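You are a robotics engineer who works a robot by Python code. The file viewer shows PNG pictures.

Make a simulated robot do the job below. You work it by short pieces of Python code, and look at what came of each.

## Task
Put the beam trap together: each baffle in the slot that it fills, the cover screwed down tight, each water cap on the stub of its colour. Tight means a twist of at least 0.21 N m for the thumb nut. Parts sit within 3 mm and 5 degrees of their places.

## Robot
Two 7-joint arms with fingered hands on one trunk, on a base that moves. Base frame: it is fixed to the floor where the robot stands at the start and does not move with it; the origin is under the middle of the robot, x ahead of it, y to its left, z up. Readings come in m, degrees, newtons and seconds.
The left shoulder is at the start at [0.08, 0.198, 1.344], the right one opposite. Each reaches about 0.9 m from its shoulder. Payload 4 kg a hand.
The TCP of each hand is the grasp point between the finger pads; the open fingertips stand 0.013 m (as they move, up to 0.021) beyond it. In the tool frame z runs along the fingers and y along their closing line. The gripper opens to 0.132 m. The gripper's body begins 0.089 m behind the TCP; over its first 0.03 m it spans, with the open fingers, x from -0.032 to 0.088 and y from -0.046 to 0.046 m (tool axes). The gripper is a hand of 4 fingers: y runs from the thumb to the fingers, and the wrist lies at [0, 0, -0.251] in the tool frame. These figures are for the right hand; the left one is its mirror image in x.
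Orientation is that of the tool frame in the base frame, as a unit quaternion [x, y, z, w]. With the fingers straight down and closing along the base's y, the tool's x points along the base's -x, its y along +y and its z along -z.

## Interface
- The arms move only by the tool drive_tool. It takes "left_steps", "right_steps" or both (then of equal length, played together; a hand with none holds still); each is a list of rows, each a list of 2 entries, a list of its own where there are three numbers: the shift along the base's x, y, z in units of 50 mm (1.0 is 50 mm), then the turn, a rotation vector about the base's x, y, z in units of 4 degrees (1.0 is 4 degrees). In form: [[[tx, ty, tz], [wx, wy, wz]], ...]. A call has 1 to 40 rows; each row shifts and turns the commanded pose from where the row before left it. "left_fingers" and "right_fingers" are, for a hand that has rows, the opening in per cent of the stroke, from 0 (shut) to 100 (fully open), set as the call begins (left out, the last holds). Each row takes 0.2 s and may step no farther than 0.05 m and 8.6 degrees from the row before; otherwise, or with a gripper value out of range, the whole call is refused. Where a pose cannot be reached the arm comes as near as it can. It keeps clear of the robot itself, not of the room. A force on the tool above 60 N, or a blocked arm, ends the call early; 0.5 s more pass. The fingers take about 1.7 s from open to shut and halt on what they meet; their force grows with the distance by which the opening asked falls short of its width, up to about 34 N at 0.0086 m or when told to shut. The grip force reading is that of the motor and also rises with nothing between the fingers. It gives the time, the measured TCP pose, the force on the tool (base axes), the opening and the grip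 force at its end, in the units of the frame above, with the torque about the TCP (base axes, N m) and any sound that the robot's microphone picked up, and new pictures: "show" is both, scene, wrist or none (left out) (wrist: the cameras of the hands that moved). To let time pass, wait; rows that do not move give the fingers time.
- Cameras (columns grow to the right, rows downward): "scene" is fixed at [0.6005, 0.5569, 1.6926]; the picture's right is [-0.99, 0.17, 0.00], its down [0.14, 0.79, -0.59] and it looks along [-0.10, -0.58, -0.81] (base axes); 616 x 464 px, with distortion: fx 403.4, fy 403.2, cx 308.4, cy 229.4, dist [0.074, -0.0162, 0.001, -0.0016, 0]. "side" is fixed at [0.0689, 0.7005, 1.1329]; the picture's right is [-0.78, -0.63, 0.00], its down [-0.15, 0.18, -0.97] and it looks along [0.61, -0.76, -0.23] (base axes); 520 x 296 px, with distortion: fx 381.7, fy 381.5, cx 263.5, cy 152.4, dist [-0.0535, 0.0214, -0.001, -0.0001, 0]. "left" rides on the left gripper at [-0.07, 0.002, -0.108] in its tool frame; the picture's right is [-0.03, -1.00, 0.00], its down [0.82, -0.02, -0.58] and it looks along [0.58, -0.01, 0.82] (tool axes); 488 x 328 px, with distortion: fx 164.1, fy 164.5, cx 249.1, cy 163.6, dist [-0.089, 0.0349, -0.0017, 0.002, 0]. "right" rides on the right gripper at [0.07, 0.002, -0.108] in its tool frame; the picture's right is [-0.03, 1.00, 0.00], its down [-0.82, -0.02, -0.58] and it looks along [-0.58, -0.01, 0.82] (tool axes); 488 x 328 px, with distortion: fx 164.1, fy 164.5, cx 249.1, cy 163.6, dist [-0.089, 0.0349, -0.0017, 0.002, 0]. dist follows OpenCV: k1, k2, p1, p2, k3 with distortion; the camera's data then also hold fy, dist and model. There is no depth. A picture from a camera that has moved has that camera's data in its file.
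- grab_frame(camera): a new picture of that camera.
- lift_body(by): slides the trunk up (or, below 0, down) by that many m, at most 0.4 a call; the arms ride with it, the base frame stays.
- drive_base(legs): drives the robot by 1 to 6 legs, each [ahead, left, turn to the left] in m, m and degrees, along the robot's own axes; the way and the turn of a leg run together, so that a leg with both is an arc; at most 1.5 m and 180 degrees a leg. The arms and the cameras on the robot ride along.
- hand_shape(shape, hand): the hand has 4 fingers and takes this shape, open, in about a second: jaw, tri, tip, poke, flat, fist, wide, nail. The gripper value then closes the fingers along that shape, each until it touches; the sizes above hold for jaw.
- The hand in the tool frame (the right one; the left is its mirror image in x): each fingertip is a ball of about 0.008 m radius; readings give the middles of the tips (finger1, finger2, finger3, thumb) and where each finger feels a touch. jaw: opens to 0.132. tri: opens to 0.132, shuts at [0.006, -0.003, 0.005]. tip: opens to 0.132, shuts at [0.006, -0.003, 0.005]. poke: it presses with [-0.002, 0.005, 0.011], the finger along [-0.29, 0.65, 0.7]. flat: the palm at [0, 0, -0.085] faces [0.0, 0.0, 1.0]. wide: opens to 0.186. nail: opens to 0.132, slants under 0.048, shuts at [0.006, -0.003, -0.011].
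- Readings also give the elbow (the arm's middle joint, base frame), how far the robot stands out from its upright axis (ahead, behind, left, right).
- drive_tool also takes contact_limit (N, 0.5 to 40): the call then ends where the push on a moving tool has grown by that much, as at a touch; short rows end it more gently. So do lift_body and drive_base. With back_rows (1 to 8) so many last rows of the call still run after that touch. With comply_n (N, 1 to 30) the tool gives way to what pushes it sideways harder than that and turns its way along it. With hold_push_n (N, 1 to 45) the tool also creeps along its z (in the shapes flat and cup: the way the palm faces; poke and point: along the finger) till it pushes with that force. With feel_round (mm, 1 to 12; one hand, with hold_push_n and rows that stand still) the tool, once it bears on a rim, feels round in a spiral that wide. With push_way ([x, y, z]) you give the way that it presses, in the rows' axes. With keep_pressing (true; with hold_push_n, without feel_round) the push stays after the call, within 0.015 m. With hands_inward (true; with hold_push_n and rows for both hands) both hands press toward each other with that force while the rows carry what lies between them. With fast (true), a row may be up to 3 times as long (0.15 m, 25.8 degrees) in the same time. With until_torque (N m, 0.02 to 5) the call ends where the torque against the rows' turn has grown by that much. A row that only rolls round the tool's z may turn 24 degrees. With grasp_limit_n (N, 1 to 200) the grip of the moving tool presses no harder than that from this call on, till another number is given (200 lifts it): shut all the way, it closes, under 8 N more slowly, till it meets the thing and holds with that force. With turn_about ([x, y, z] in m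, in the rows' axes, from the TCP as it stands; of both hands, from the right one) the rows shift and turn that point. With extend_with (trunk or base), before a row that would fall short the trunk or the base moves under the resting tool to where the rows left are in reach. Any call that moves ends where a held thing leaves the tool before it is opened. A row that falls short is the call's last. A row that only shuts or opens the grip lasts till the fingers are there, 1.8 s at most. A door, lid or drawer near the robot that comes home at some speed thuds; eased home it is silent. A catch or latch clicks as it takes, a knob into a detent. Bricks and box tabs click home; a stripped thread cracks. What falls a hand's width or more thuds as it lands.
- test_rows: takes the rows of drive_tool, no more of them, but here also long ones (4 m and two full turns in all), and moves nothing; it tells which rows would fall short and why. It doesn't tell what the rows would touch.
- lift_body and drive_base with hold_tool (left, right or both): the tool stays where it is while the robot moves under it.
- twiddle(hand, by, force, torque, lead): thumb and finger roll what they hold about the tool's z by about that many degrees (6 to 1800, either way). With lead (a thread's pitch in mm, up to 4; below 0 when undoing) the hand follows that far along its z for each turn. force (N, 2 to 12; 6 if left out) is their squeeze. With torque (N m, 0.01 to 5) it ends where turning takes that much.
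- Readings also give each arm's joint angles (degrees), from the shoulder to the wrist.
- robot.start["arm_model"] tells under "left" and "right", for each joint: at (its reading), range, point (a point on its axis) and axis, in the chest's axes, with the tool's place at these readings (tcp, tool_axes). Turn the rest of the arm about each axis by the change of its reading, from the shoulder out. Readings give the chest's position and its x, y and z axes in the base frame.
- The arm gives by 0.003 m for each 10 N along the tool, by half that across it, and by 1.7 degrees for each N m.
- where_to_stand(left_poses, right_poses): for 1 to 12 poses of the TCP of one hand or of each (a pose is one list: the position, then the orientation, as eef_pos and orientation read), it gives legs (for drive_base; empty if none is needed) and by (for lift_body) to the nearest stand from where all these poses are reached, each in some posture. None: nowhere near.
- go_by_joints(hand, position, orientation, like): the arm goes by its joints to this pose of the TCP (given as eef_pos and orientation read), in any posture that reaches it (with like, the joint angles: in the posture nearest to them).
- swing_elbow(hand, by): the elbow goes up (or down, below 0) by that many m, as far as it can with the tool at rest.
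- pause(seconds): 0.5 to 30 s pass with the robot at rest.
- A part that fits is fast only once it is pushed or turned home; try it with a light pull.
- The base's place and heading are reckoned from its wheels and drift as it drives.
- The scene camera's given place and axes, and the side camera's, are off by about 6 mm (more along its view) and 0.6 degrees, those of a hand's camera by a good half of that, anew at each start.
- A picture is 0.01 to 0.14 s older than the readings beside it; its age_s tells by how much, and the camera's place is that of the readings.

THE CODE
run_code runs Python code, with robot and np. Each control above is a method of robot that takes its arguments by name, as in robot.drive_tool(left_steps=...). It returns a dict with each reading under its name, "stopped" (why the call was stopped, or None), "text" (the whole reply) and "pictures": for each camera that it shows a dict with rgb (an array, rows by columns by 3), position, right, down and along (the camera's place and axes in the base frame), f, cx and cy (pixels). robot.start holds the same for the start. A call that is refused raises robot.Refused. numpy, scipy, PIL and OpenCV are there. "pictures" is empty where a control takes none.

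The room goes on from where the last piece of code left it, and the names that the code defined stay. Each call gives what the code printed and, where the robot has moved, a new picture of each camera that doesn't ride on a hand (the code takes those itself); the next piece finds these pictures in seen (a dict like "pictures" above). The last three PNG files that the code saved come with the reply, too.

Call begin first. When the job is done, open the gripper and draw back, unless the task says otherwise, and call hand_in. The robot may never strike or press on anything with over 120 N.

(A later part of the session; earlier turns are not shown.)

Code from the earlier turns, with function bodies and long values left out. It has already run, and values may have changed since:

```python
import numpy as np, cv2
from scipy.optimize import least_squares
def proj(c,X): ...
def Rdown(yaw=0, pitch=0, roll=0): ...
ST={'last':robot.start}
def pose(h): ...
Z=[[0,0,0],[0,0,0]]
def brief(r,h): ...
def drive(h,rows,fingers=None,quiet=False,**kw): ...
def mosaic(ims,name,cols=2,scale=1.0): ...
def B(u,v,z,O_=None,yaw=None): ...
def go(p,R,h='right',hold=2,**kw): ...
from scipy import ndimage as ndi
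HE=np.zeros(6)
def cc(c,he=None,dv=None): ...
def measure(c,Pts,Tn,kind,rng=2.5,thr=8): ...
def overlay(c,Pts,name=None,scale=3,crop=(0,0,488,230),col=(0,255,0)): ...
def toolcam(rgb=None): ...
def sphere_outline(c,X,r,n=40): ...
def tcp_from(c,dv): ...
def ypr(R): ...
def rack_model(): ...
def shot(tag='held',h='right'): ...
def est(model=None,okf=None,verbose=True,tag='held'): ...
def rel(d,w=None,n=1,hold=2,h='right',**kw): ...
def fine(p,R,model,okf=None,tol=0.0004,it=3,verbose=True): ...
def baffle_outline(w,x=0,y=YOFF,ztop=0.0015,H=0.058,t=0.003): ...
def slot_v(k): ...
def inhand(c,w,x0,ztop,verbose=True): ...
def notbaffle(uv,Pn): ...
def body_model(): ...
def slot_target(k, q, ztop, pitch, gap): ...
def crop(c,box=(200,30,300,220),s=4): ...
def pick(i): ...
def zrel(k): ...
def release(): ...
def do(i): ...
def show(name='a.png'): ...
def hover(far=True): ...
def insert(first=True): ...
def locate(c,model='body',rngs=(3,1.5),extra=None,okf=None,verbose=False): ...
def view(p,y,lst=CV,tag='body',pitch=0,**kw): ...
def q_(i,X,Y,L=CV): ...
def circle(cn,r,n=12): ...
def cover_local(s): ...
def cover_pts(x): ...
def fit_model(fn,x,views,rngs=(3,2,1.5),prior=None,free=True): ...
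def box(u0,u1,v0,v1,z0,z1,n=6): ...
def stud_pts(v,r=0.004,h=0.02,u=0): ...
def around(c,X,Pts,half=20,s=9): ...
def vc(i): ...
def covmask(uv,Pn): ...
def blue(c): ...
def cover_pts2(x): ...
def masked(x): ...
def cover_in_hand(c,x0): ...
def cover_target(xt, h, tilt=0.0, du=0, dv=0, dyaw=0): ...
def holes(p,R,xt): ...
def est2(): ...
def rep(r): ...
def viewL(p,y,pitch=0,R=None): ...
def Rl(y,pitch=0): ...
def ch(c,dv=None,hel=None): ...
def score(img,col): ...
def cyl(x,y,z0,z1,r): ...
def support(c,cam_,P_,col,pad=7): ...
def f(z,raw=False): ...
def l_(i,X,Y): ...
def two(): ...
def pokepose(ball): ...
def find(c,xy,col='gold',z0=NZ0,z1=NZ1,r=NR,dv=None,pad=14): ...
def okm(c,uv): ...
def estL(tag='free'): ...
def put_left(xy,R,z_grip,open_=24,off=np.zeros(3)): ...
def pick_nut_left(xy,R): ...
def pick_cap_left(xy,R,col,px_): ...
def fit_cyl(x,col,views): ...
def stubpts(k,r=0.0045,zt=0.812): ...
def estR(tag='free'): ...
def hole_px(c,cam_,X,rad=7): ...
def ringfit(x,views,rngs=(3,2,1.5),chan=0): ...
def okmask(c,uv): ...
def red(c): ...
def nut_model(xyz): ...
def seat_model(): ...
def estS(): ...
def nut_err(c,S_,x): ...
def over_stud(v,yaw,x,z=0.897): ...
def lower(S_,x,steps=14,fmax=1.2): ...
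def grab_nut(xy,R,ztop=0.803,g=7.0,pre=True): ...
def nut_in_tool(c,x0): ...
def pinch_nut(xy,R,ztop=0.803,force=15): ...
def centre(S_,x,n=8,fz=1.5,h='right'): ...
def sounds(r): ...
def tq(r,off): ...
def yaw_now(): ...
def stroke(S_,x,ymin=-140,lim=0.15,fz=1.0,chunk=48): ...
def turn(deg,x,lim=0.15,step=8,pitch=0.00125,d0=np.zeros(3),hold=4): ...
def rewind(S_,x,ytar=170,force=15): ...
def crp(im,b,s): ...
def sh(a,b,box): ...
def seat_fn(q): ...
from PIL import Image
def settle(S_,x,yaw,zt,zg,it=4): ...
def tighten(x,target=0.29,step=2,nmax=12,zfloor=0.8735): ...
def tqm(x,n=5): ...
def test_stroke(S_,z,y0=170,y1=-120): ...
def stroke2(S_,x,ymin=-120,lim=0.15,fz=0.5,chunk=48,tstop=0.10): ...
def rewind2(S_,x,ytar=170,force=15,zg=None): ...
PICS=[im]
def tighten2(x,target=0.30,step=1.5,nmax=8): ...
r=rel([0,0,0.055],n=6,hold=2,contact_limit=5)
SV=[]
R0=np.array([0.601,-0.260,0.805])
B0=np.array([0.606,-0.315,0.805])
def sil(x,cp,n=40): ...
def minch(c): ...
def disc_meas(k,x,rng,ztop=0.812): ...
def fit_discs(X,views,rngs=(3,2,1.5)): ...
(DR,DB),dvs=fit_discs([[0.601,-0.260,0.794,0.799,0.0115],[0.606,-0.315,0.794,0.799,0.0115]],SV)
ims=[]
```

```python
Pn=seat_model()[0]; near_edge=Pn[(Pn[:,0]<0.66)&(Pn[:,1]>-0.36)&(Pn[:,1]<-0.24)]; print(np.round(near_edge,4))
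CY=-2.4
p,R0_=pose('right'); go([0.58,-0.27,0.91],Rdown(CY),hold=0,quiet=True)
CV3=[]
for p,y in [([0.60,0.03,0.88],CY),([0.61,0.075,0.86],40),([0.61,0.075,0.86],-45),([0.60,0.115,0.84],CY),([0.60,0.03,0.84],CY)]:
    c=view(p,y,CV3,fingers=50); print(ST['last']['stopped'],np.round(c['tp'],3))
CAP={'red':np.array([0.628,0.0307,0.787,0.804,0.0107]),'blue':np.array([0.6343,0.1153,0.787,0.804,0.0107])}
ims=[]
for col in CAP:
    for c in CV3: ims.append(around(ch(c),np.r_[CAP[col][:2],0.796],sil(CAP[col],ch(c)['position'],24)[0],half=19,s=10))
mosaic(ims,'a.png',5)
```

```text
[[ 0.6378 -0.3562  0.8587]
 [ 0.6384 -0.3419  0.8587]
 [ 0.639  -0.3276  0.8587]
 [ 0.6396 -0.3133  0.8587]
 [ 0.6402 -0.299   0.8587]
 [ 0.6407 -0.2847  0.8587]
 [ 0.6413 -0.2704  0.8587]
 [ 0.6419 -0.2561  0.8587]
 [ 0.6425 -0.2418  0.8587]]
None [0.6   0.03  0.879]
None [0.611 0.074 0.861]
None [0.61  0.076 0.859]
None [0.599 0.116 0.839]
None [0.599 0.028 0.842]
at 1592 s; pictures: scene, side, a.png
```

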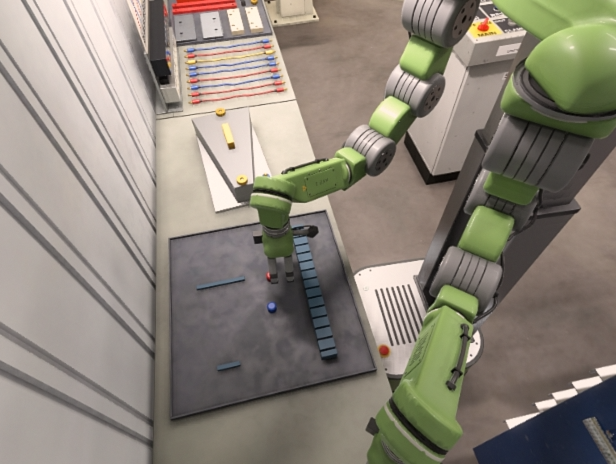

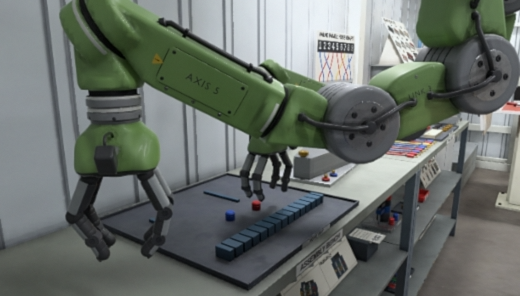

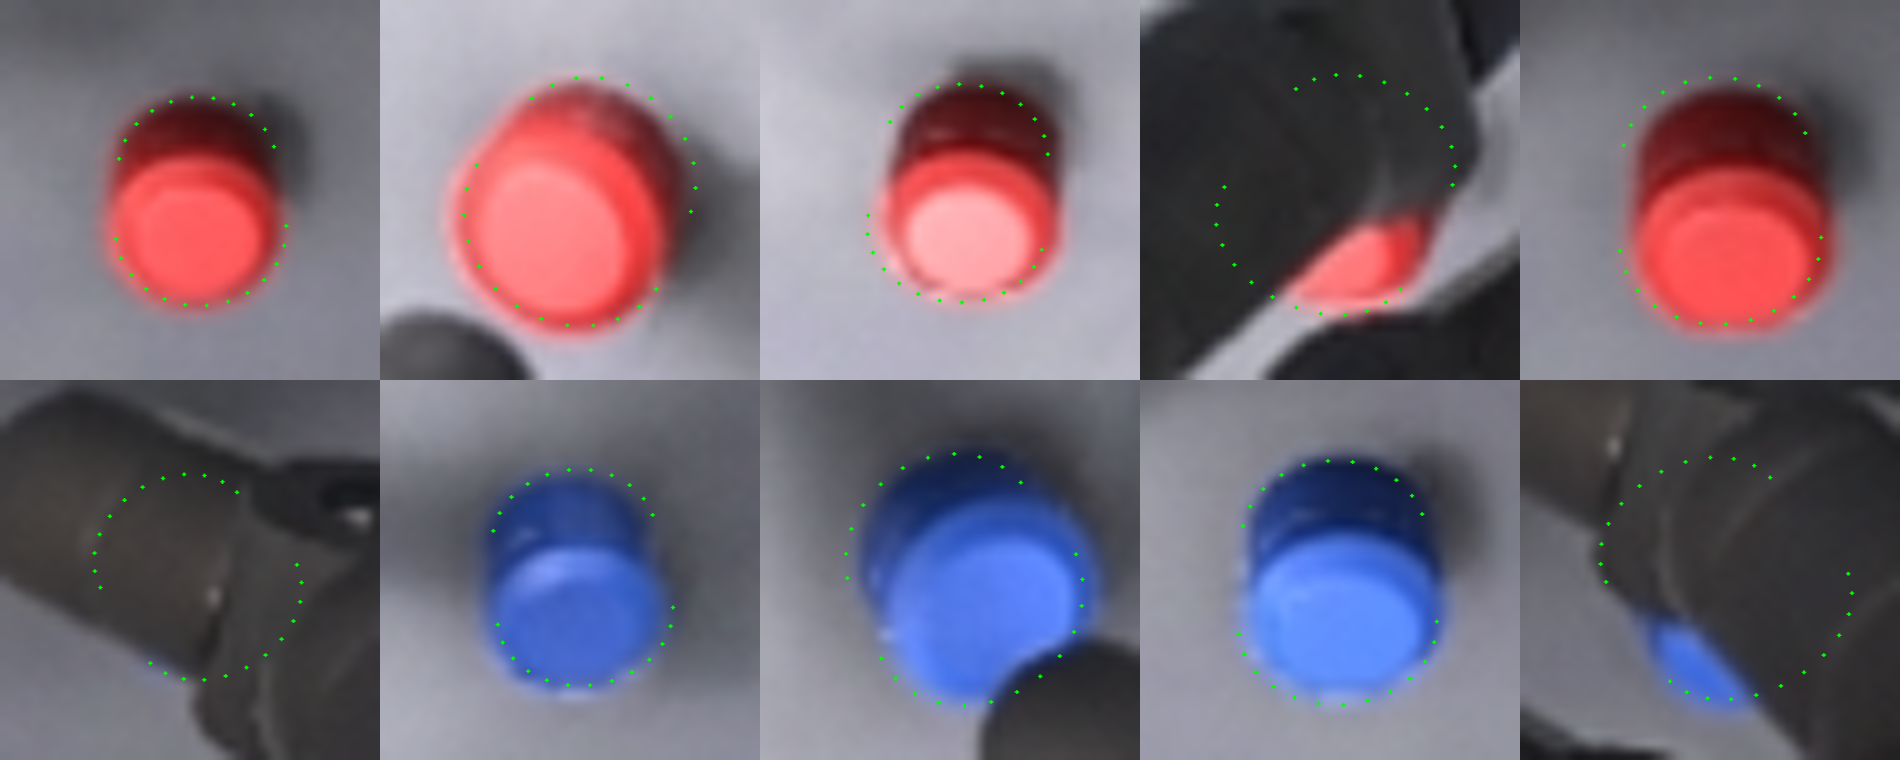

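```python
def cap_pts(b,s,cp,n=32,up=np.array([0,0,1.0])):
    # b: bottom centre; s: r,h1,r2,h2 ; cp camera position; up: axis
    r,h1,r2,h2=s; e1=np.cross([0,1,0],up); e1/=np.linalg.norm(e1); e2=np.cross(up,e1)
    th=np.linspace(0,2*np.pi,n,endpoint=False); e=np.cos(th)[:,None]*e1+np.sin(th)[:,None]*e2; t=np.cross(up,e)
    v=cp-b; v=v-up*(v@up); cs=e@v/np.linalg.norm(v)
    return np.vstack([b+r*e,b+r*e+up*h1,b+r2*e+up*h2]),np.vstack([t,t,t]),np.r_[cs>0.25,np.ones(n,bool),cs>0.0],cs
def colimgs(rgb,col):
    f=rgb.astype(float); ci=0 if col=='red' else 2
    return f[...,ci],f[...,1],f[...,ci]-f[...,1]
def cap_meas(k,col,b,s,rng,up=np.array([0,0,1.0]),n=32):
    P_,T_,vis,cs=cap_pts(b,s,k['position'],n,up); own,grn,chroma=colimgs(k['rgb'],col)
    use_g=np.r_[np.ones(n,bool),cs<0.15,np.ones(n,bool)]; K=np.zeros(len(P_),int)
    k1=dict(k); k1['g']=own; k2=dict(k); k2['g']=grn
    o1,m1,nn=measure(k1,P_,T_,K,rng,thr=6); o2,m2,_=measure(k2,P_,T_,K,rng,thr=4)
    k3=dict(k); k3['g']=chroma; o3,m3,_=measure(k3,P_,T_,K,rng,thr=8)
    far=np.r_[np.zeros(n,bool),cs<0.15,np.zeros(n,bool)]
    ok=np.where(far,o3,np.where(use_g,o2,o1)); m=np.where(far[:,None],m3,np.where(use_g[:,None],m2,m1))
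    uv=proj(k,P_); cen=np.repeat(proj(k,np.array([b,b+up*s[1],b+up*s[3]])),n,0); ins=m+1.5*(cen-uv)/np.linalg.norm(cen-uv,axis=1)[:,None]
    ok&=vis&(ndi.map_coordinates(chroma,[ins[:,1],ins[:,0]],order=1)>18); ok[2*n:]=False
    return ok,m,nn
def fit_caps(items,s,z0,rngs=(3,2,1.5)):
    views=CV3; dvs=np.zeros((len(views),6)); sig=np.array([6e-4,6e-4,4e-4]+[np.radians(.06)]*3)
    z=np.r_[CAP['red'][:2],CAP['blue'][:2],z0,s[0],s[1],dvs.ravel()]
    bb=lambda z,col: np.r_[z[0:2] if col=='red' else z[2:4],z[4]]; ss=lambda z:[z[5],z[6],0.008,z[6]+0.0025]
    for rng in rngs:
        M=[cap_meas(cc(views[k],HE,z[7+6*k:13+6*k]),col,bb(z,col),ss(z),rng) for col,k in items]
        def f(z,raw=False):
            res=[]
            for (col,k),(ok,m,n) in zip(items,M):
                kk=cc(views[k],HE,z[7+6*k:13+6*k]); P_=cap_pts(bb(z,col),ss(z),kk['position'])[0]; e=((proj(kk,P_[ok])-m[ok])*n[ok]).sum(1)
                res.append(e if raw else np.sign(e)*np.sqrt(np.log1p((e/.3)**2))*.6)
            if raw: return res
            return np.r_[np.concatenate(res),(z[7:].reshape(-1,6)/sig).ravel()]
        z=least_squares(f,z,x_scale=1e-3,max_nfev=25).x
    print([(len(e),round(float(np.median(np.abs(e))),2)) for e in f(z,True)]); return bb(z,'red'),bb(z,'blue'),np.array(ss(z)),z[7:].reshape(-1,6)
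items=[('red',0),('red',1),('red',2),('red',4),('blue',1),('blue',2),('blue',3)]
CBR,CBB,CS,dvs=fit_caps(items,[0.011,0.0155],0.787); print(CBR,CBB,CS,np.round(dvs[:,:3]*1e3,1))
ims=[]
for col,k in items:
    kk=ch(CV3[k],dvs[k]); b=CBR if col=='red' else CBB; P_,_,vis,_=cap_pts(b,CS,kk['position']); ims.append(around(kk,b+[0,0,0.009],P_[vis],half=19,s=12))
mosaic(ims,'a.png',4)
```

```text
[(44, 0.06), (44, 0.25), (45, 0.25), (45, 0.16), (45, 0.12), (42, 0.13), (45, 0.12)]
[0.6299 0.0306 0.7849] [0.636  0.1163 0.7849] [0.0109 0.0169 0.008  0.0194] [[ 0.5  0.6  0.1]
 [-0.3  0.4 -0.3]
 [ 0.  -0.1 -0. ]
 [ 0.6  0.2  0.2]
 [-0.8 -1.1 -0.1]]
at 1592 s; pictures: a.png
```

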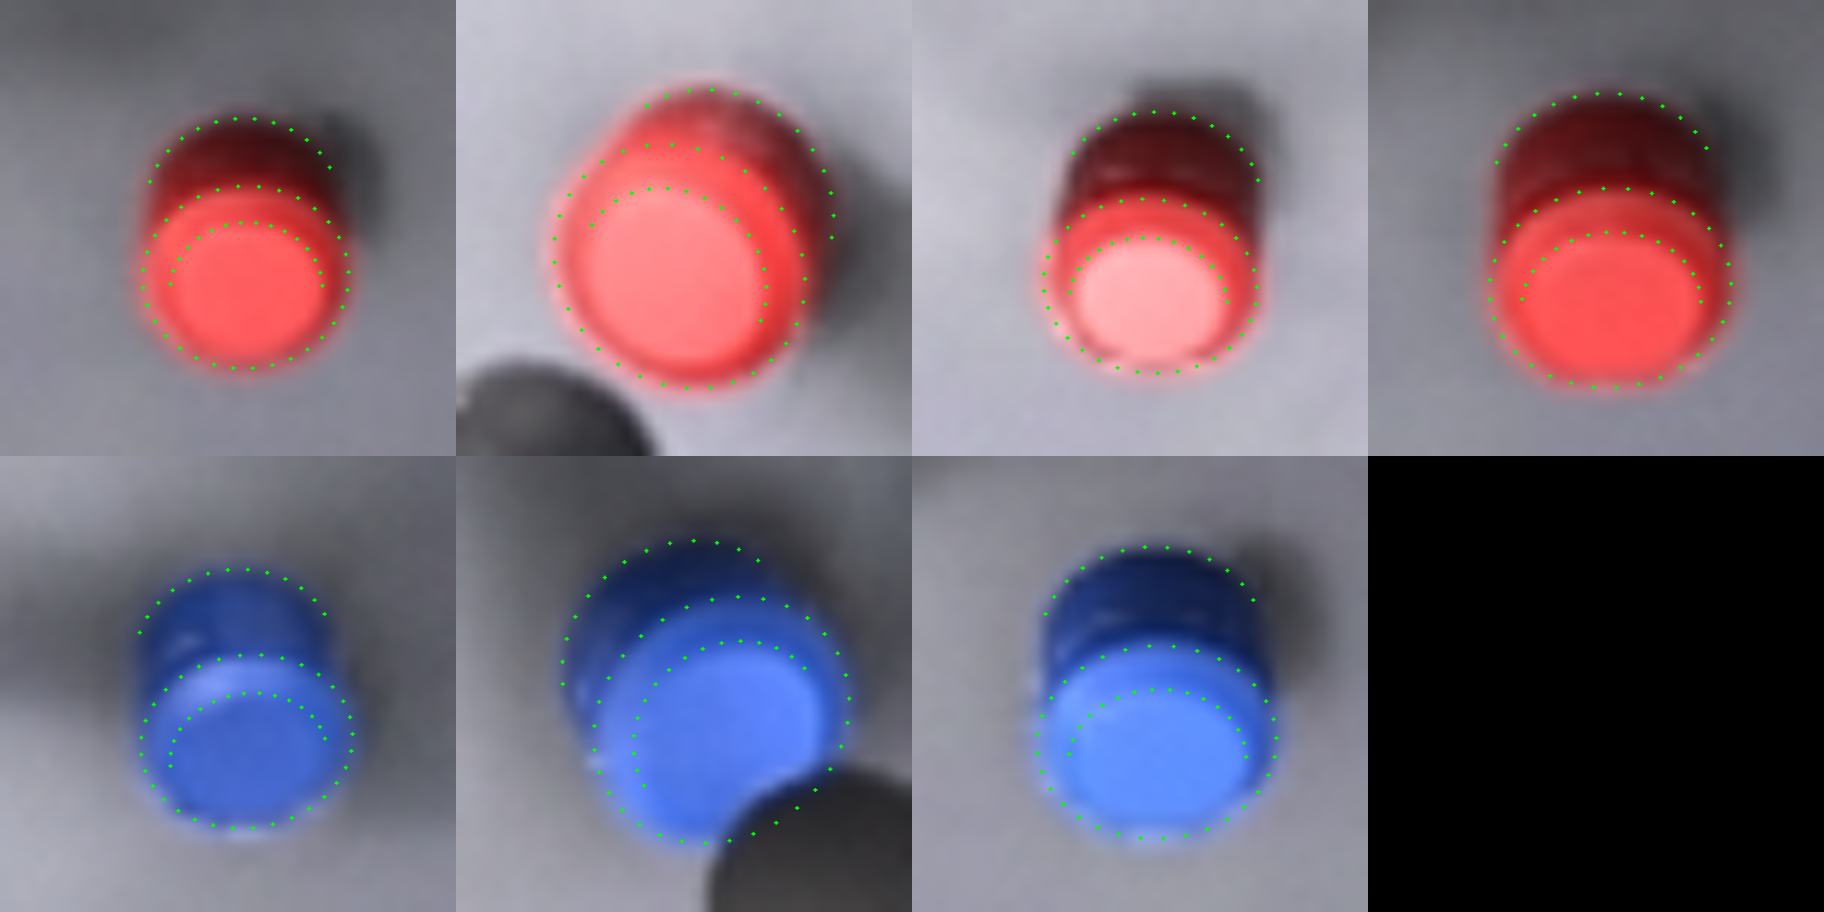

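```python
PINF=np.array([-0.018,-0.0003,0.0])
def cap_in_tool(c,col,b0,tilt=False,sz=0.0002):
    k=toolcam(c['rgb']); k['tag']='free'; z=np.r_[b0,0.0]
    upf=lambda a: np.array([np.sin(a),0,-np.cos(a)])
    for rng in(3,2,1.5):
        ok,m,n=cap_meas(k,col,z[:3],CS,rng,upf(z[3]))
        def f(q):
            e=((proj(k,cap_pts(q[:3],CS,k['position'],32,upf(q[3]))[0][ok])-m[ok])*n[ok]).sum(1); return np.r_[np.sign(e)*np.sqrt(np.log1p((e/.3)**2)),(q[2]-b0[2])/sz,q[3]/(0.1 if tilt else 1e-4)]
        z=least_squares(f,z,x_scale=[1e-3]*3+[0.02]).x
    P_,_,vis,_=cap_pts(z[:3],CS,k['position'],32,upf(z[3]))
    im=around(k,z[:3]+[0,0,-0.008],P_[vis],half=32,s=8)
    return (z[:3],im,np.degrees(z[3])) if tilt else (z[:3],im)
def pinch_cap(b,col,force=14,zt=0.8012):
    R=Rdown(CY); tgt=np.r_[b[:2],0]-R.apply(PINF)
    go(tgt+[0,0,0.85],R,hold=0,fingers=28,quiet=True)
    go(tgt+[0,0,0.824],R,hold=6,quiet=True,step=0.015)
    c=estR(); xy=b[:2]
    for j in range(5):
        x,im=cap_in_tool(c,col,c['R'].inv().apply(np.r_[xy,b[2]]-c['p'])); print(' cap in tool',np.round(x*1e3,1),c['p'])
        d=c['R'].apply(x-PINF); xy=(c['p']+c['R'].apply(x))[:2]; d[2]=zt-c['p'][2]
        if (np.abs(d[:2]).max()<0.0005 and abs(d[2])<0.0008) or j==4: break
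        if j==0: d[2]+=0.0015
        r=rel(d*(1 if j==0 else 0.8),(R*c['R'].inv()).as_rotvec(degrees=True) if j==0 else None,n=5 if j==0 else 1,hold=4,contact_limit=3,quiet=True)
        if r['stopped'] or r.get('right_touch'): brief(r,'right'); raise RuntimeError('touch')
        c=estR()
    PICS.append(im); print(ypr(c['R']))
    r=drive('right',[Z]*12,fingers=0,grasp_limit_n=force); print(r['right_fingertips'],r.get('right_touch'))
    c=estR(); x,im,a=cap_in_tool(c,col,x,True); print(' gripped',np.round(x*1e3,1),a,c['p']); PICS.append(im)
    r=rel([0,0,0.010],n=3,hold=8); print(r['right_mean force'],r['right_fingertips'],r.get('right_touch'))
    c=estR(); x,im,a=cap_in_tool(c,col,x,True); print(' lifted',np.round(x*1e3,1),a); PICS.append(im); return x
PICS=[]
xc=pinch_cap(CBR,'red')
mosaic(PICS,'a.png',3)
```

```text
cap in tool [-18.8   1.4  39.8] [0.6112 0.031  0.8247]
 cap in tool [-17.6  -1.3  18.4] [0.6121 0.0334 0.8033]
 cap in tool [-18.   -0.4  16.4] [0.612  0.0333 0.8012]
[-2.7   0.17  0.03]
t=1601.2 right p=[0.6119 0.0337 0.8016] ypr=[-2.7  0.1 -0.1] F=[0.2, 0.4, 0.0] M=[0.03, -0.02, -0.01] gap=0.003 gf=13.5 stop=None
[[0.0176, 0.0076, 0.0041], [-0.0176, 0.0167, 0.0042], [-0.0182, -0.0149, 0.0039], [0.0192, -0.0024, 0.0038]] [None, [-0.0183, 0.0109, 0.0042], [-0.018, -0.0097, 0.0041], None]
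 gripped [-19.4  -0.2  16.3] -0.6705291046632056 [0.6119 0.0333 0.8012]
t=1603.5 right p=[0.6124 0.0325 0.8101] ypr=[-2.7  0.1 -0.1] F=[0.2, 0.5, 0.5] M=[-0.02, 0.02, 0.0] gap=0.003 gf=14.0 stop=None
[-0.02, 0.21, -0.17] [[0.0176, 0.0076, 0.0041], [-0.0176, 0.0167, 0.0042], [-0.0182, -0.0149, 0.0039], [0.0192, -0.0024, 0.0038]] [None, [-0.0181, 0.0112, 0.0041], [-0.0175, -0.0097, 0.0032], None]
 lifted [-20.2  -0.1  16.3] 1.1965778196529253
at 1604 s; pictures: scene, side, a.png
```

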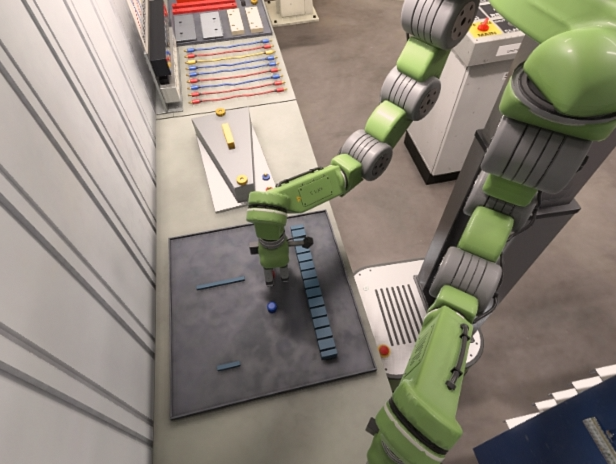

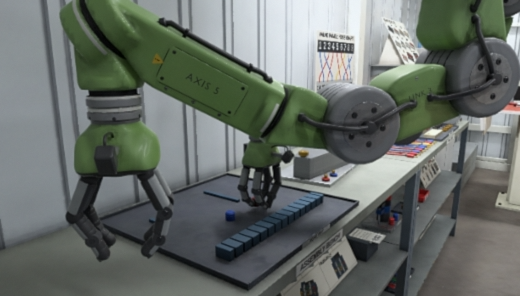

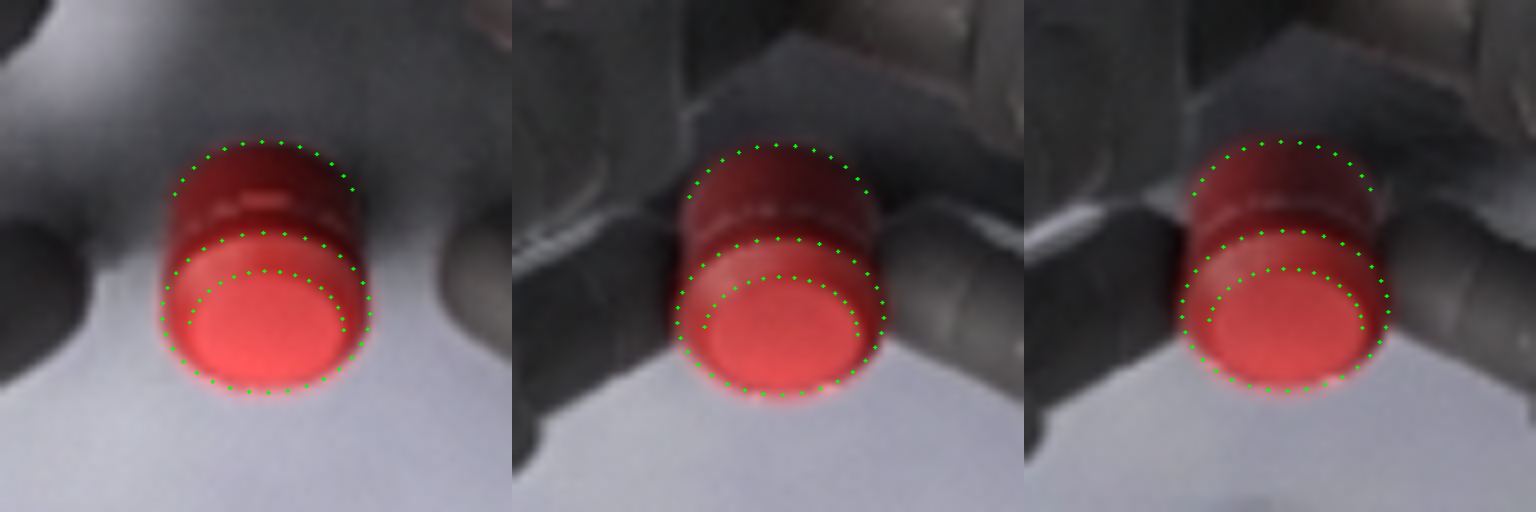

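```python
DD={'red':DR,'blue':DB}
def estD():
    c=shot('free'); dv=np.zeros(6); sig=np.array([7e-4,7e-4,3.5e-4]+[np.radians(.07)]*3); km=minch(c); nn=0
    for rng in (3,2,1.5):
        k=cc(km,HE,dv); M=[]
        for col,X in DD.items():
            ok,m,n,near=disc_meas(k,X,rng); P_=sil(X,k['position'])[0]; uv=proj(k,P_); cen=proj(k,np.r_[X[:2],X[3]])[0]
            ins=m+2.0*(cen-uv)/np.linalg.norm(cen-uv,axis=1)[:,None]; chroma=colimgs(c['rgb'],col)[2]
            ok&=ndi.map_coordinates(chroma,[ins[:,1],ins[:,0]],order=1)>15
            M.append((P_[ok],m[ok],n[ok]))
        P_,m,n=[np.vstack([a[i] for a in M]) for i in range(3)]; nn=len(P_)
        if nn<5: break
        def f(x):
            e=((proj(cc(c,HE,x),P_)-m)*n).sum(1); return np.r_[np.sign(e)*np.sqrt(np.log1p((e/.3)**2))*0.7,x/sig]
        dv=least_squares(f,dv,x_scale=1e-3).x
    c['dv']=dv; c['nd']=[len(a[0]) for a in M]; c['used']=P_; p,R=tcp_from(c,dv); p0,_=tcp_from(c,np.zeros(6)); c['pv']=p; c['pr']=0.7*p0+0.3*c['tp']
    c['p']=0.7*p+0.3*c['pr'] if nn>=10 else c['pr']; c['R']=R; return c
def show_cap(c,x,name='a.png'):
    k=ch(c,c['dv']); b=c['p']+c['R'].apply(x); P_,_,vis,_=cap_pts(b,CS,k['position'],24)
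    pts=np.vstack([P_[vis]]+[np.vstack([sil(X,k['position'],24)[0],circle([X[0],X[1],0.812],0.0042)[0]]) for X in DD.values()])
    return overlay(k,pts,name,6,(150,80,350,210))
R=Rdown(CY); p,_=pose('right'); t=np.r_[DR[:2],0]-R.apply(xc)*[1,1,0]
go([p[0],p[1],0.885],R,hold=0,quiet=True); go([t[0],t[1],0.885],R,hold=2,quiet=True)
r=go([t[0],t[1],0.856],R,hold=4,step=0.01,contact_limit=3)
c=estD(); xc,im,a=cap_in_tool(c,'red',xc,True); print(c['nd'],np.round(xc*1e3,1),a,'v-r',np.round((c['pv']-c['pr'])*1e3,1),'err',np.round((c['p']+c['R'].apply(xc)-np.r_[DR[:2],0.812])*1e3,1),ypr(c['R']))
show_cap(c,xc); Image.fromarray(im).save('b.png')
```

```text
t=1609.1 right p=[ 0.5814 -0.257   0.8547] ypr=[-2.8 -0.3 -0.1] F=[0.3, 0.0, -0.2] M=[-0.01, 0.0, -0.03] gap=0.003 gf=14.1 stop=None
[10, 0] [-19.8  -0.1  16.2] -1.358863807971666 v-r [ 0.3 -0.4  0.2] err [-0.6 -0.9 26.7] [-2.61 -0.3  -0.02]
at 1609 s; pictures: scene, side, a.png, b.png
```

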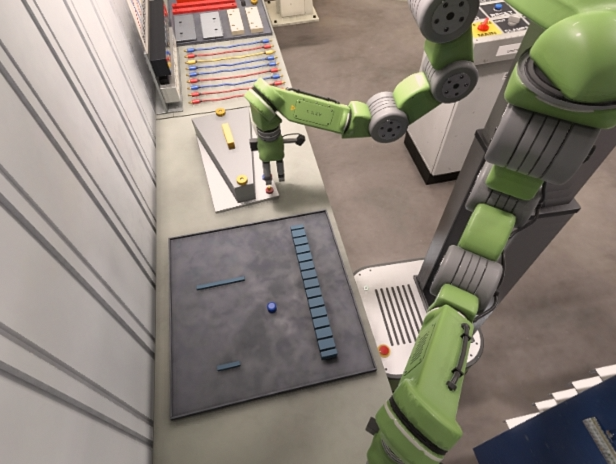

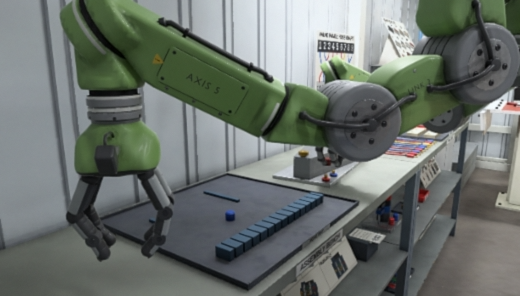

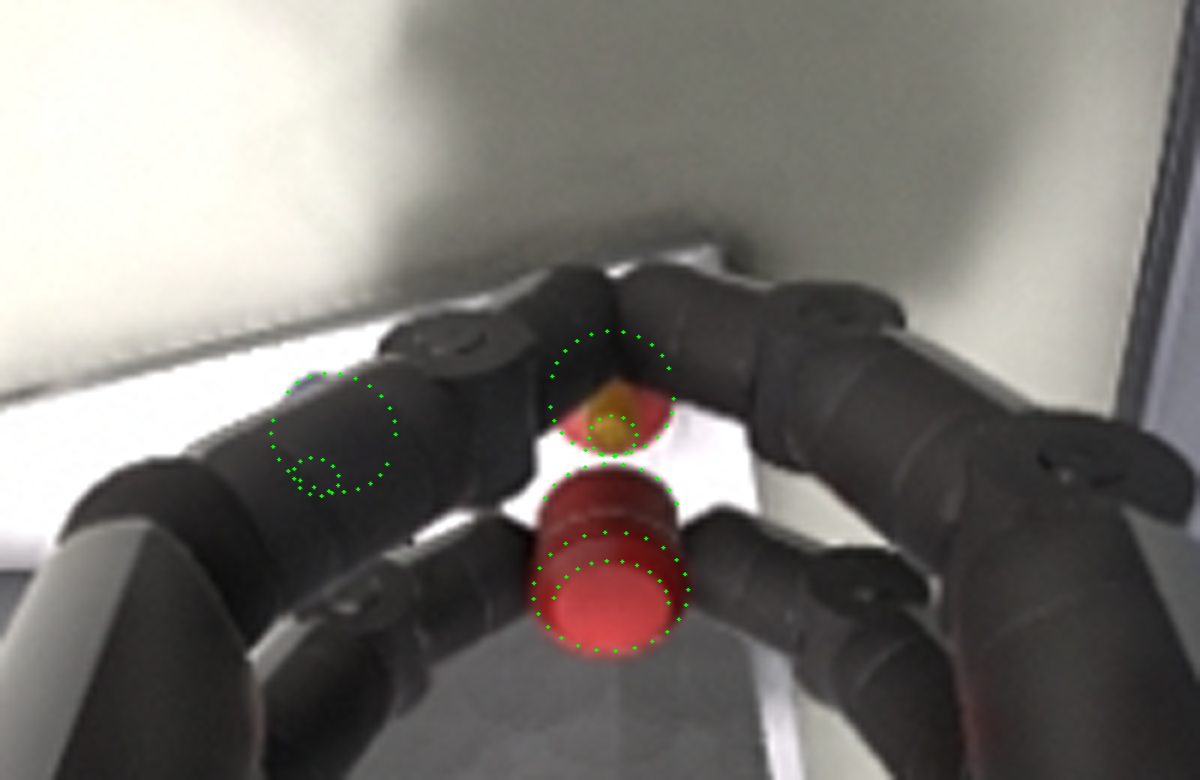

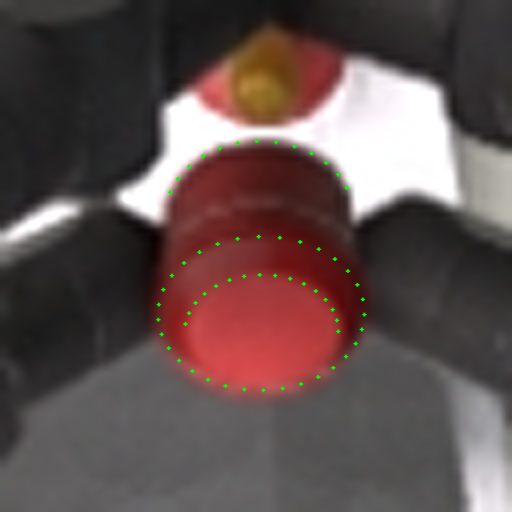

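```python
def cap_err(c,x,X): return np.round((c['p']+c['R'].apply(x)-np.r_[X[:2],0.812])*1e3,1)
def approach_cap(col,x,hs=(0.015,0.006,0.003)):
    X=DD[col]; R=Rdown(CY)
    for h in hs:
        c=estD(); e=c['p']+c['R'].apply(x)-np.r_[X[:2],0.812+h]; w=(R*c['R'].inv()).as_rotvec(degrees=True)
        r=rel(-e*[0.8,0.8,1],w*0.8,n=max(1,int(abs(e[2])/0.004)),hold=4,quiet=True,contact_limit=3)
        c=estD(); x,im,a=cap_in_tool(c,col,x,True)
        print(c['nd'],np.round(x*1e3,1),round(a,1),'v-r',np.round((c['pv']-c['pr'])*1e3,1),'err',cap_err(c,x,X),ypr(c['R']),r['stopped'],r.get('right_mean force')); PICS.append(im)
        if r['stopped']: raise RuntimeError('touch')
    return x,c
def lower_cap(col,x,steps=18,fmax=3.0,dz=0.001,comp=0.0002):
    X=DD[col]; F=np.zeros(3)
    for j in range(steps):
        d=np.r_[np.clip(np.where(np.abs(F[:2])>0.5,F[:2],0)*comp,-0.0005,0.0005),-dz]
        r=rel(d,hold=4,quiet=True); c=estD(); F=np.array(r['right_mean force'])
        print(cap_err(c,x,X),c['nd'],F,r['right_moment'],sounds(r),r['stopped'])
        if F[2]>fmax or np.abs(F[:2]).max()>5 or r['stopped']: break
    return c
PICS=[]
xc,c=approach_cap('red',xc)
c=lower_cap('red',xc,steps=17)
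x_,im,a=cap_in_tool(c,'red',xc,True); PICS.append(im); print(np.round(x_*1e3,1),a,ST['last'].get('right_touch'))
mosaic(PICS,'b.png',4,0.9); show_cap(c,x_);
```

```text
[11, 0] [-19.6  -0.2  16.2] -1.4 v-r [-0.  -0.1  0. ] err [ 0.3 -0.  15.1] [-2.72  0.13 -0.23] None [0.22, 0.2, -0.05]
[7, 0] [-19.7  -0.2  16.1] -1.1 v-r [-0.3 -1.   0.1] err [0.2 0.8 6.4] [-2.24  0.02  0.26] None [0.13, 0.09, -0.33]
[6, 0] [-19.1  -0.2  16. ] -2.3 v-r [-0.1 -0.6 -0.1] err [-0.4  0.4  1.9] [-2.18 -0.01  0.24] None [0.15, -0.03, -0.09]
[-0.9 -0.4  1.4] [8, 0] [-0.04 -0.13 -0.15] [0.02, -0.02, -0.01] [] None
[-1.3 -0.4  0.4] [8, 0] [-0.07  0.15  0.03] [0.01, 0.02, -0.01] [] None
[-0.9  0.  -0.3] [7, 0] [ 0.    0.02 -0.49] [0.0, -0.01, -0.04] [] None
[-0.3  1.1 -3.3] [8, 0] [ 0.26  0.17 -0.26] [0.0, 0.02, -0.01] [] None
[-0.2  1.1 -3.5] [7, 0] [ 0.09 -0.06 -0.02] [-0.01, 0.0, -0.01] [] None
[-0.4  0.9 -3.8] [8, 0] [0.56 0.25 0.08] [0.0, -0.02, -0.02] [] None
[-1.1  0.3 -4.9] [7, 0] [ 0.13 -0.28  0.47] [-0.01, -0.04, 0.02] [] None
[-0.7  0.6 -5.9] [5, 0] [ 0.73 -0.05  1.07] [-0.04, -0.06, -0.04] [] None
[-0.2  1.3 -7. ] [6, 0] [ 1.91 -1.72  1.05] [-0.03, -0.07, -0.02] [] None
[ 0.5  0.8 -9.1] [2, 0] [ 0.97 -0.64  0.3 ] [-0.03, -0.07, 0.0] [] None
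[ 0.6  1.1 -9.4] [4, 0] [ 0.79 -1.5   0.44] [-0.04, -0.03, -0.04] [] None
[  0.4   0.5 -10.7] [2, 0] [ 1.06 -0.59  0.67] [-0.03, -0.02, 0.0] [] None
[  0.5   0.2 -12.2] [1, 0] [1.46 0.14 0.78] [-0.01, -0.05, 0.0] [] None
[  1.2   0.6 -12.3] [0, 0] [1.84 0.1  1.01] [-0.03, -0.01, 0.03] [] None
[  1.2   1.5 -13.9] [1, 0] [ 0.75 -0.73  1.51] [0.02, -0.01, -0.01] [] None
[  1.1   1.5 -13.8] [1, 0] [ 0.41 -0.24  1.46] [0.04, 0.0, -0.01] [] None
[  1.5   0.6 -14.2] [0, 0] [0.48 0.16 3.26] [0.02, -0.05, 0.0] [] None
[-20.4  -0.2  16. ] -0.46188388875481584 [None, [-0.0187, 0.0115, 0.0041], [-0.0171, -0.0103, 0.0049], None]
at 1633 s; pictures: scene, side, b.png, a.png
```

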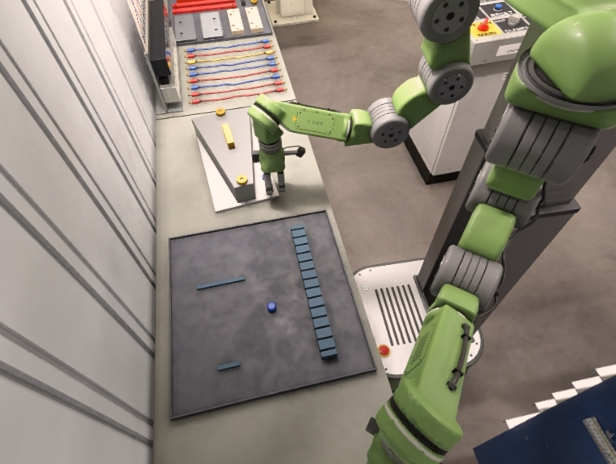

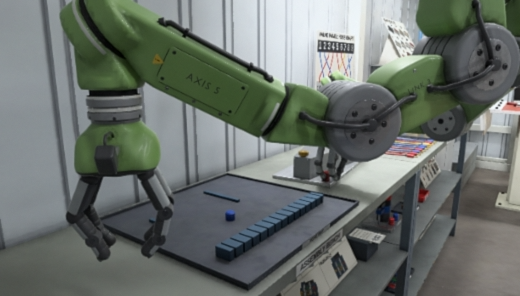

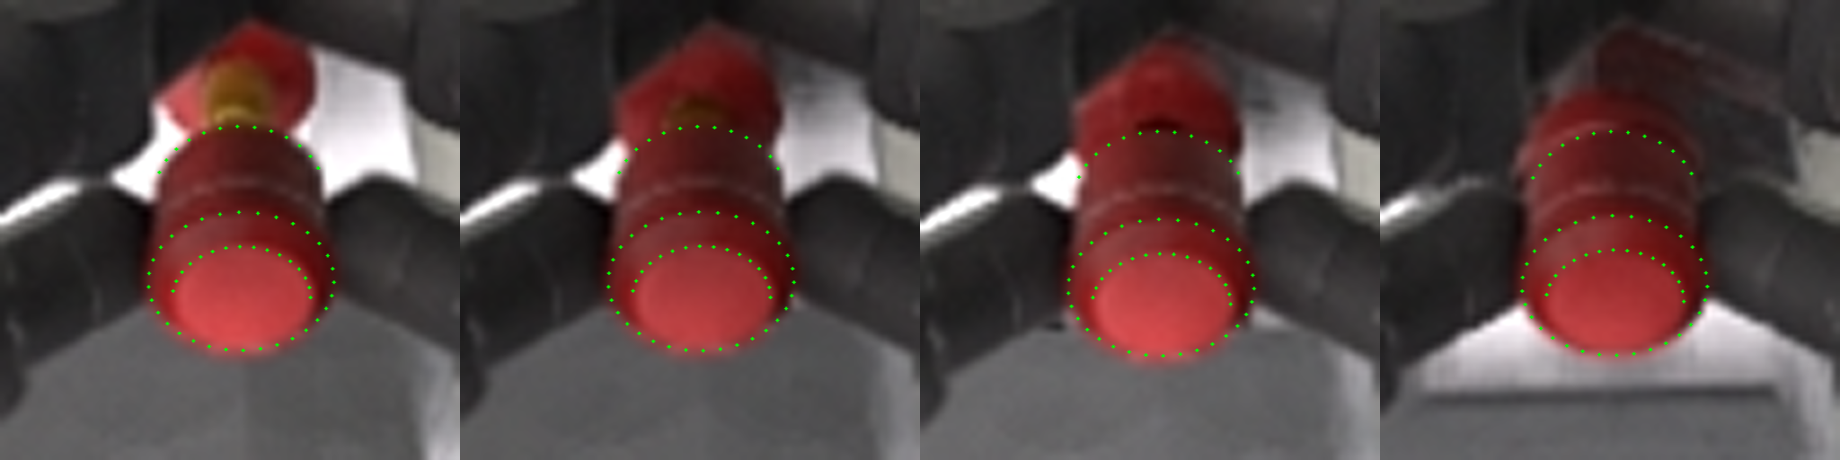

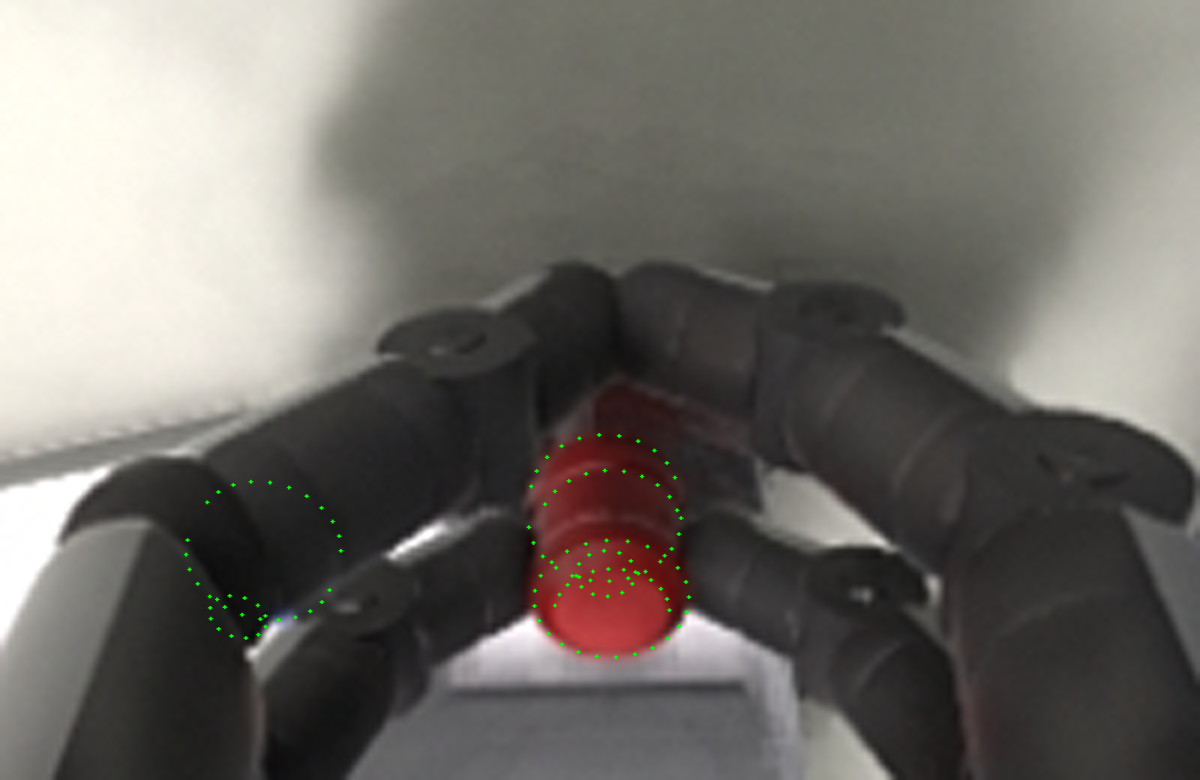

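```python
PICS=[]
c=lower_cap('red',xc,steps=10,fmax=10,dz=0.0005)
x_,im,a=cap_in_tool(c,'red',xc,True); PICS.append(im); print(np.round(x_*1e3,1),a,ST['last'].get('right_touch'),ST['last']['right_fingertips'],ST['last']['right_eef_pos'])
mosaic(PICS,'b.png',4,1.5)
```

```text
[  1.5   0.6 -14.2] [1, 0] [0.57 0.31 3.23] [-0.01, -0.07, 0.01] [] None
[  1.4   0.3 -14.7] [1, 0] [-0.23  0.49  5.09] [-0.02, -0.11, -0.01] [] None
[  0.4   0.1 -15.1] [1, 0] [-0.27  0.42  5.85] [-0.05, -0.11, 0.01] [] None
[  0.5   0.1 -15.4] [0, 0] [-0.84  0.46  7.25] [0.02, -0.11, -0.04] [] None
[  1.7   0.  -15. ] [1, 0] [-1.21  0.02  7.53] [-0.03, -0.14, 0.02] [] None
[  1.7   0.  -15. ] [1, 0] [-0.96  0.27  8.06] [0.01, -0.15, -0.01] [] None
[  2.3   0.2 -15.4] [2, 0] [-0.6  -0.25  9.72] [0.04, -0.19, -0.01] ['heard: snap'] None
[  2.4   0.2 -15.7] [0, 0] [-2.18  0.04 11.04] [0.01, -0.21, 0.0] [] None
[-20.9  -0.3  15.9] -1.2163707944307878 [None, [-0.0183, 0.0116, 0.0037], [-0.0181, -0.0096, 0.0034], None] [[0.0176, 0.0076, 0.0041], [-0.0176, 0.0167, 0.0042], [-0.0182, -0.0149, 0.0039], [0.0192, -0.0024, 0.0038]] [0.5837, -0.258, 0.813]
at 1641 s; pictures: scene, side
```

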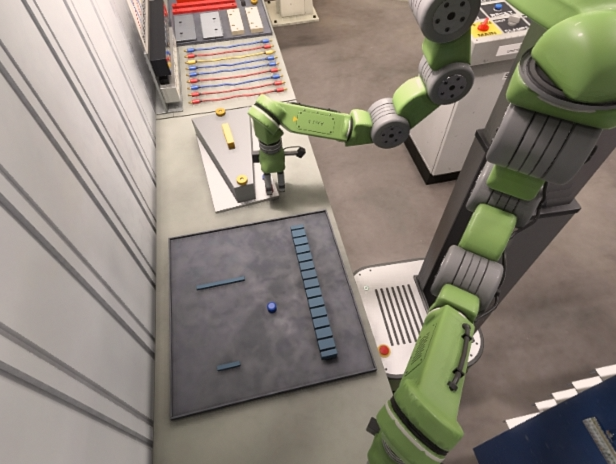

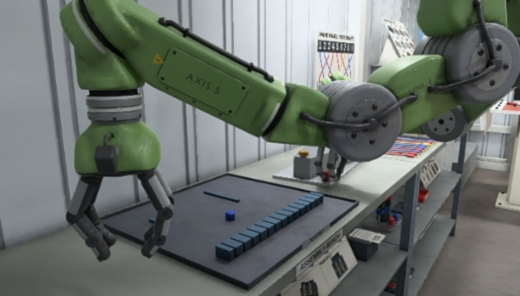

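```python
def pull_test(col,x,fp=-1.8):
    X=DD[col]
    for j in range(14):
        F=np.array(ST['last']['right_mean force']); dz=0.001 if F[2]>3 else 0.0005
        r=rel(np.r_[np.clip(F[:2]*0.00015,-0.0004,0.0004),dz],hold=4,quiet=True); F=np.array(r['right_mean force'])
        print(' pull',r['right_eef_pos'],F,sounds(r))
        if F[2]<fp or r['right_eef_pos'][2]>0.8195: break
    held=F[2]<fp
    for j in range(12):
        r=rel([0,0,-0.0007],hold=4,quiet=True); F=np.array(r['right_mean force']); print(' back',r['right_eef_pos'],F,sounds(r))
        if F[2]>1.0: break
    return held
held=pull_test('red',xc); print('held',held)
```

```text
pull [0.5835, -0.258, 0.8132] [-0.13 -0.13  9.83] []
 pull [0.5832, -0.258, 0.8137] [ 1.73 -0.24  6.25] []
 pull [0.5834, -0.2581, 0.8137] [0.7  0.43 5.73] []
 pull [0.5838, -0.2577, 0.813] [2.08 0.59 4.23] []
 pull [0.5838, -0.2577, 0.8133] [1.69 0.11 2.05] []
 pull [0.5838, -0.2577, 0.8133] [2.26 0.39 2.25] []
 pull [0.5839, -0.2574, 0.8133] [ 1.26 -0.82  1.83] []
 pull [0.5831, -0.2572, 0.8137] [-0.92 -2.01  0.2 ] []
 pull [0.583, -0.2574, 0.8138] [-0.12 -0.35 -1.31] []
 pull [0.5829, -0.2574, 0.8138] [ 0.39  0.3  -1.46] []
 pull [0.5832, -0.2577, 0.8142] [-1.19  1.12 -2.96] []
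 back [0.583, -0.2577, 0.8141] [-0.55  0.76 -2.27] []
 back [0.583, -0.2577, 0.814] [-0.26  0.79 -2.23] []
 back [0.5832, -0.2577, 0.8137] [-1.63  1.67  0.01] []
 back [0.5832, -0.2576, 0.8135] [-1.17 -0.3   0.85] []
 back [0.5831, -0.2576, 0.8133] [-0.79  0.65  2.95] []
held True
at 1659 s; pictures: scene, side
```

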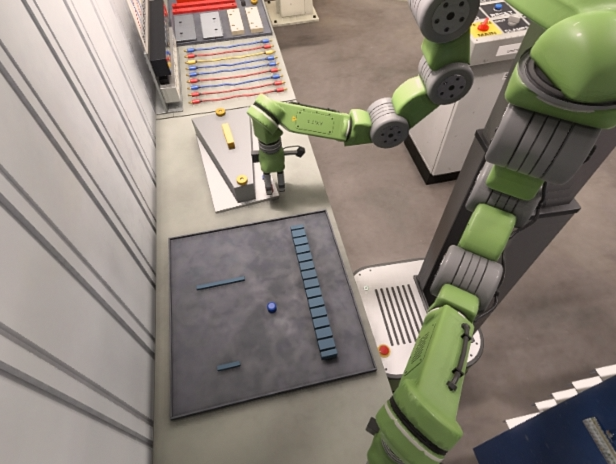

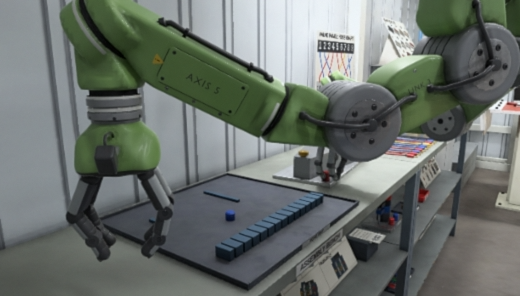

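```python
def finish_cap(col,x,op=23):
    c=lower_cap(col,x,steps=10,fmax=9,dz=0.0008)
    for j in range(8):
        r=rel([0,0,0.001],hold=4,quiet=True)
        if r['right_mean force'][2]<3: break
    print(r['right_mean force'],r['right_eef_pos'])
    r=drive('right',[Z]*10,fingers=op); print(r['right_fingertips'],r.get('right_touch'),r['right_mean force'],sounds(r))
    c=estD(); PICS.append(crop(c,(150,80,350,210),4))
    r=rel([0,0,0.035],n=7,hold=3,contact_limit=3); print(r.get('right_touch'),sounds(r))
    c=estD(); PICS.append(crop(c,(150,80,350,210),4)); return c
PICS=[]
c=finish_cap('red',xc); mosaic(PICS,'a.png',2)
```

```text
[  2.    0.2 -15.1] [1, 0] [-2.71  0.45  3.31] [0.03, -0.03, 0.04] [] None
[  2.7   0.5 -14.9] [0, 0] [-2.1   0.48  4.97] [0.05, -0.05, 0.01] [] None
[  2.7   0.2 -15.2] [0, 0] [-2.09  2.48  6.36] [0.02, -0.15, 0.02] [] None
[  1.8  -0.1 -16. ] [0, 0] [-0.36  0.81  6.9 ] [0.04, -0.18, 0.0] [] None
[  2.1  -0.2 -16.1] [1, 0] [-0.33  0.52  8.16] [-0.02, -0.16, 0.02] [] None
[  2.6  -0.3 -15.3] [1, 0] [-0.04  0.54  8.8 ] [0.04, -0.14, 0.03] [] None
[  2.7  -0.3 -15.6] [1, 0] [-0.71  0.12 10.  ] [-0.01, -0.13, 0.0] [] None
[2.39, 0.5, 2.66] [0.5837, -0.2581, 0.8134]
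t=1675.0 right p=[ 0.5821 -0.2574  0.8117] ypr=[-2.2  0.2  0.2] F=[0.3, 0.0, -0.2] M=[0.0, -0.07, -0.03] gap=0.0309 gf=0.0 stop=None
[[0.0181, 0.0231, 0.0046], [-0.0181, 0.0241, 0.0049], [-0.0182, -0.0227, 0.0045], [0.0187, -0.0227, 0.0052]] None [0.32, 0.07, 0.49] []
t=1677.2 right p=[ 0.5826 -0.2578  0.8463] ypr=[-2.2  0.2  0.2] F=[0.4, 0.6, -0.3] M=[0.01, 0.0, -0.03] gap=0.0309 gf=0.0 stop=None
None []
at 1677 s; pictures: scene, side, a.png
```

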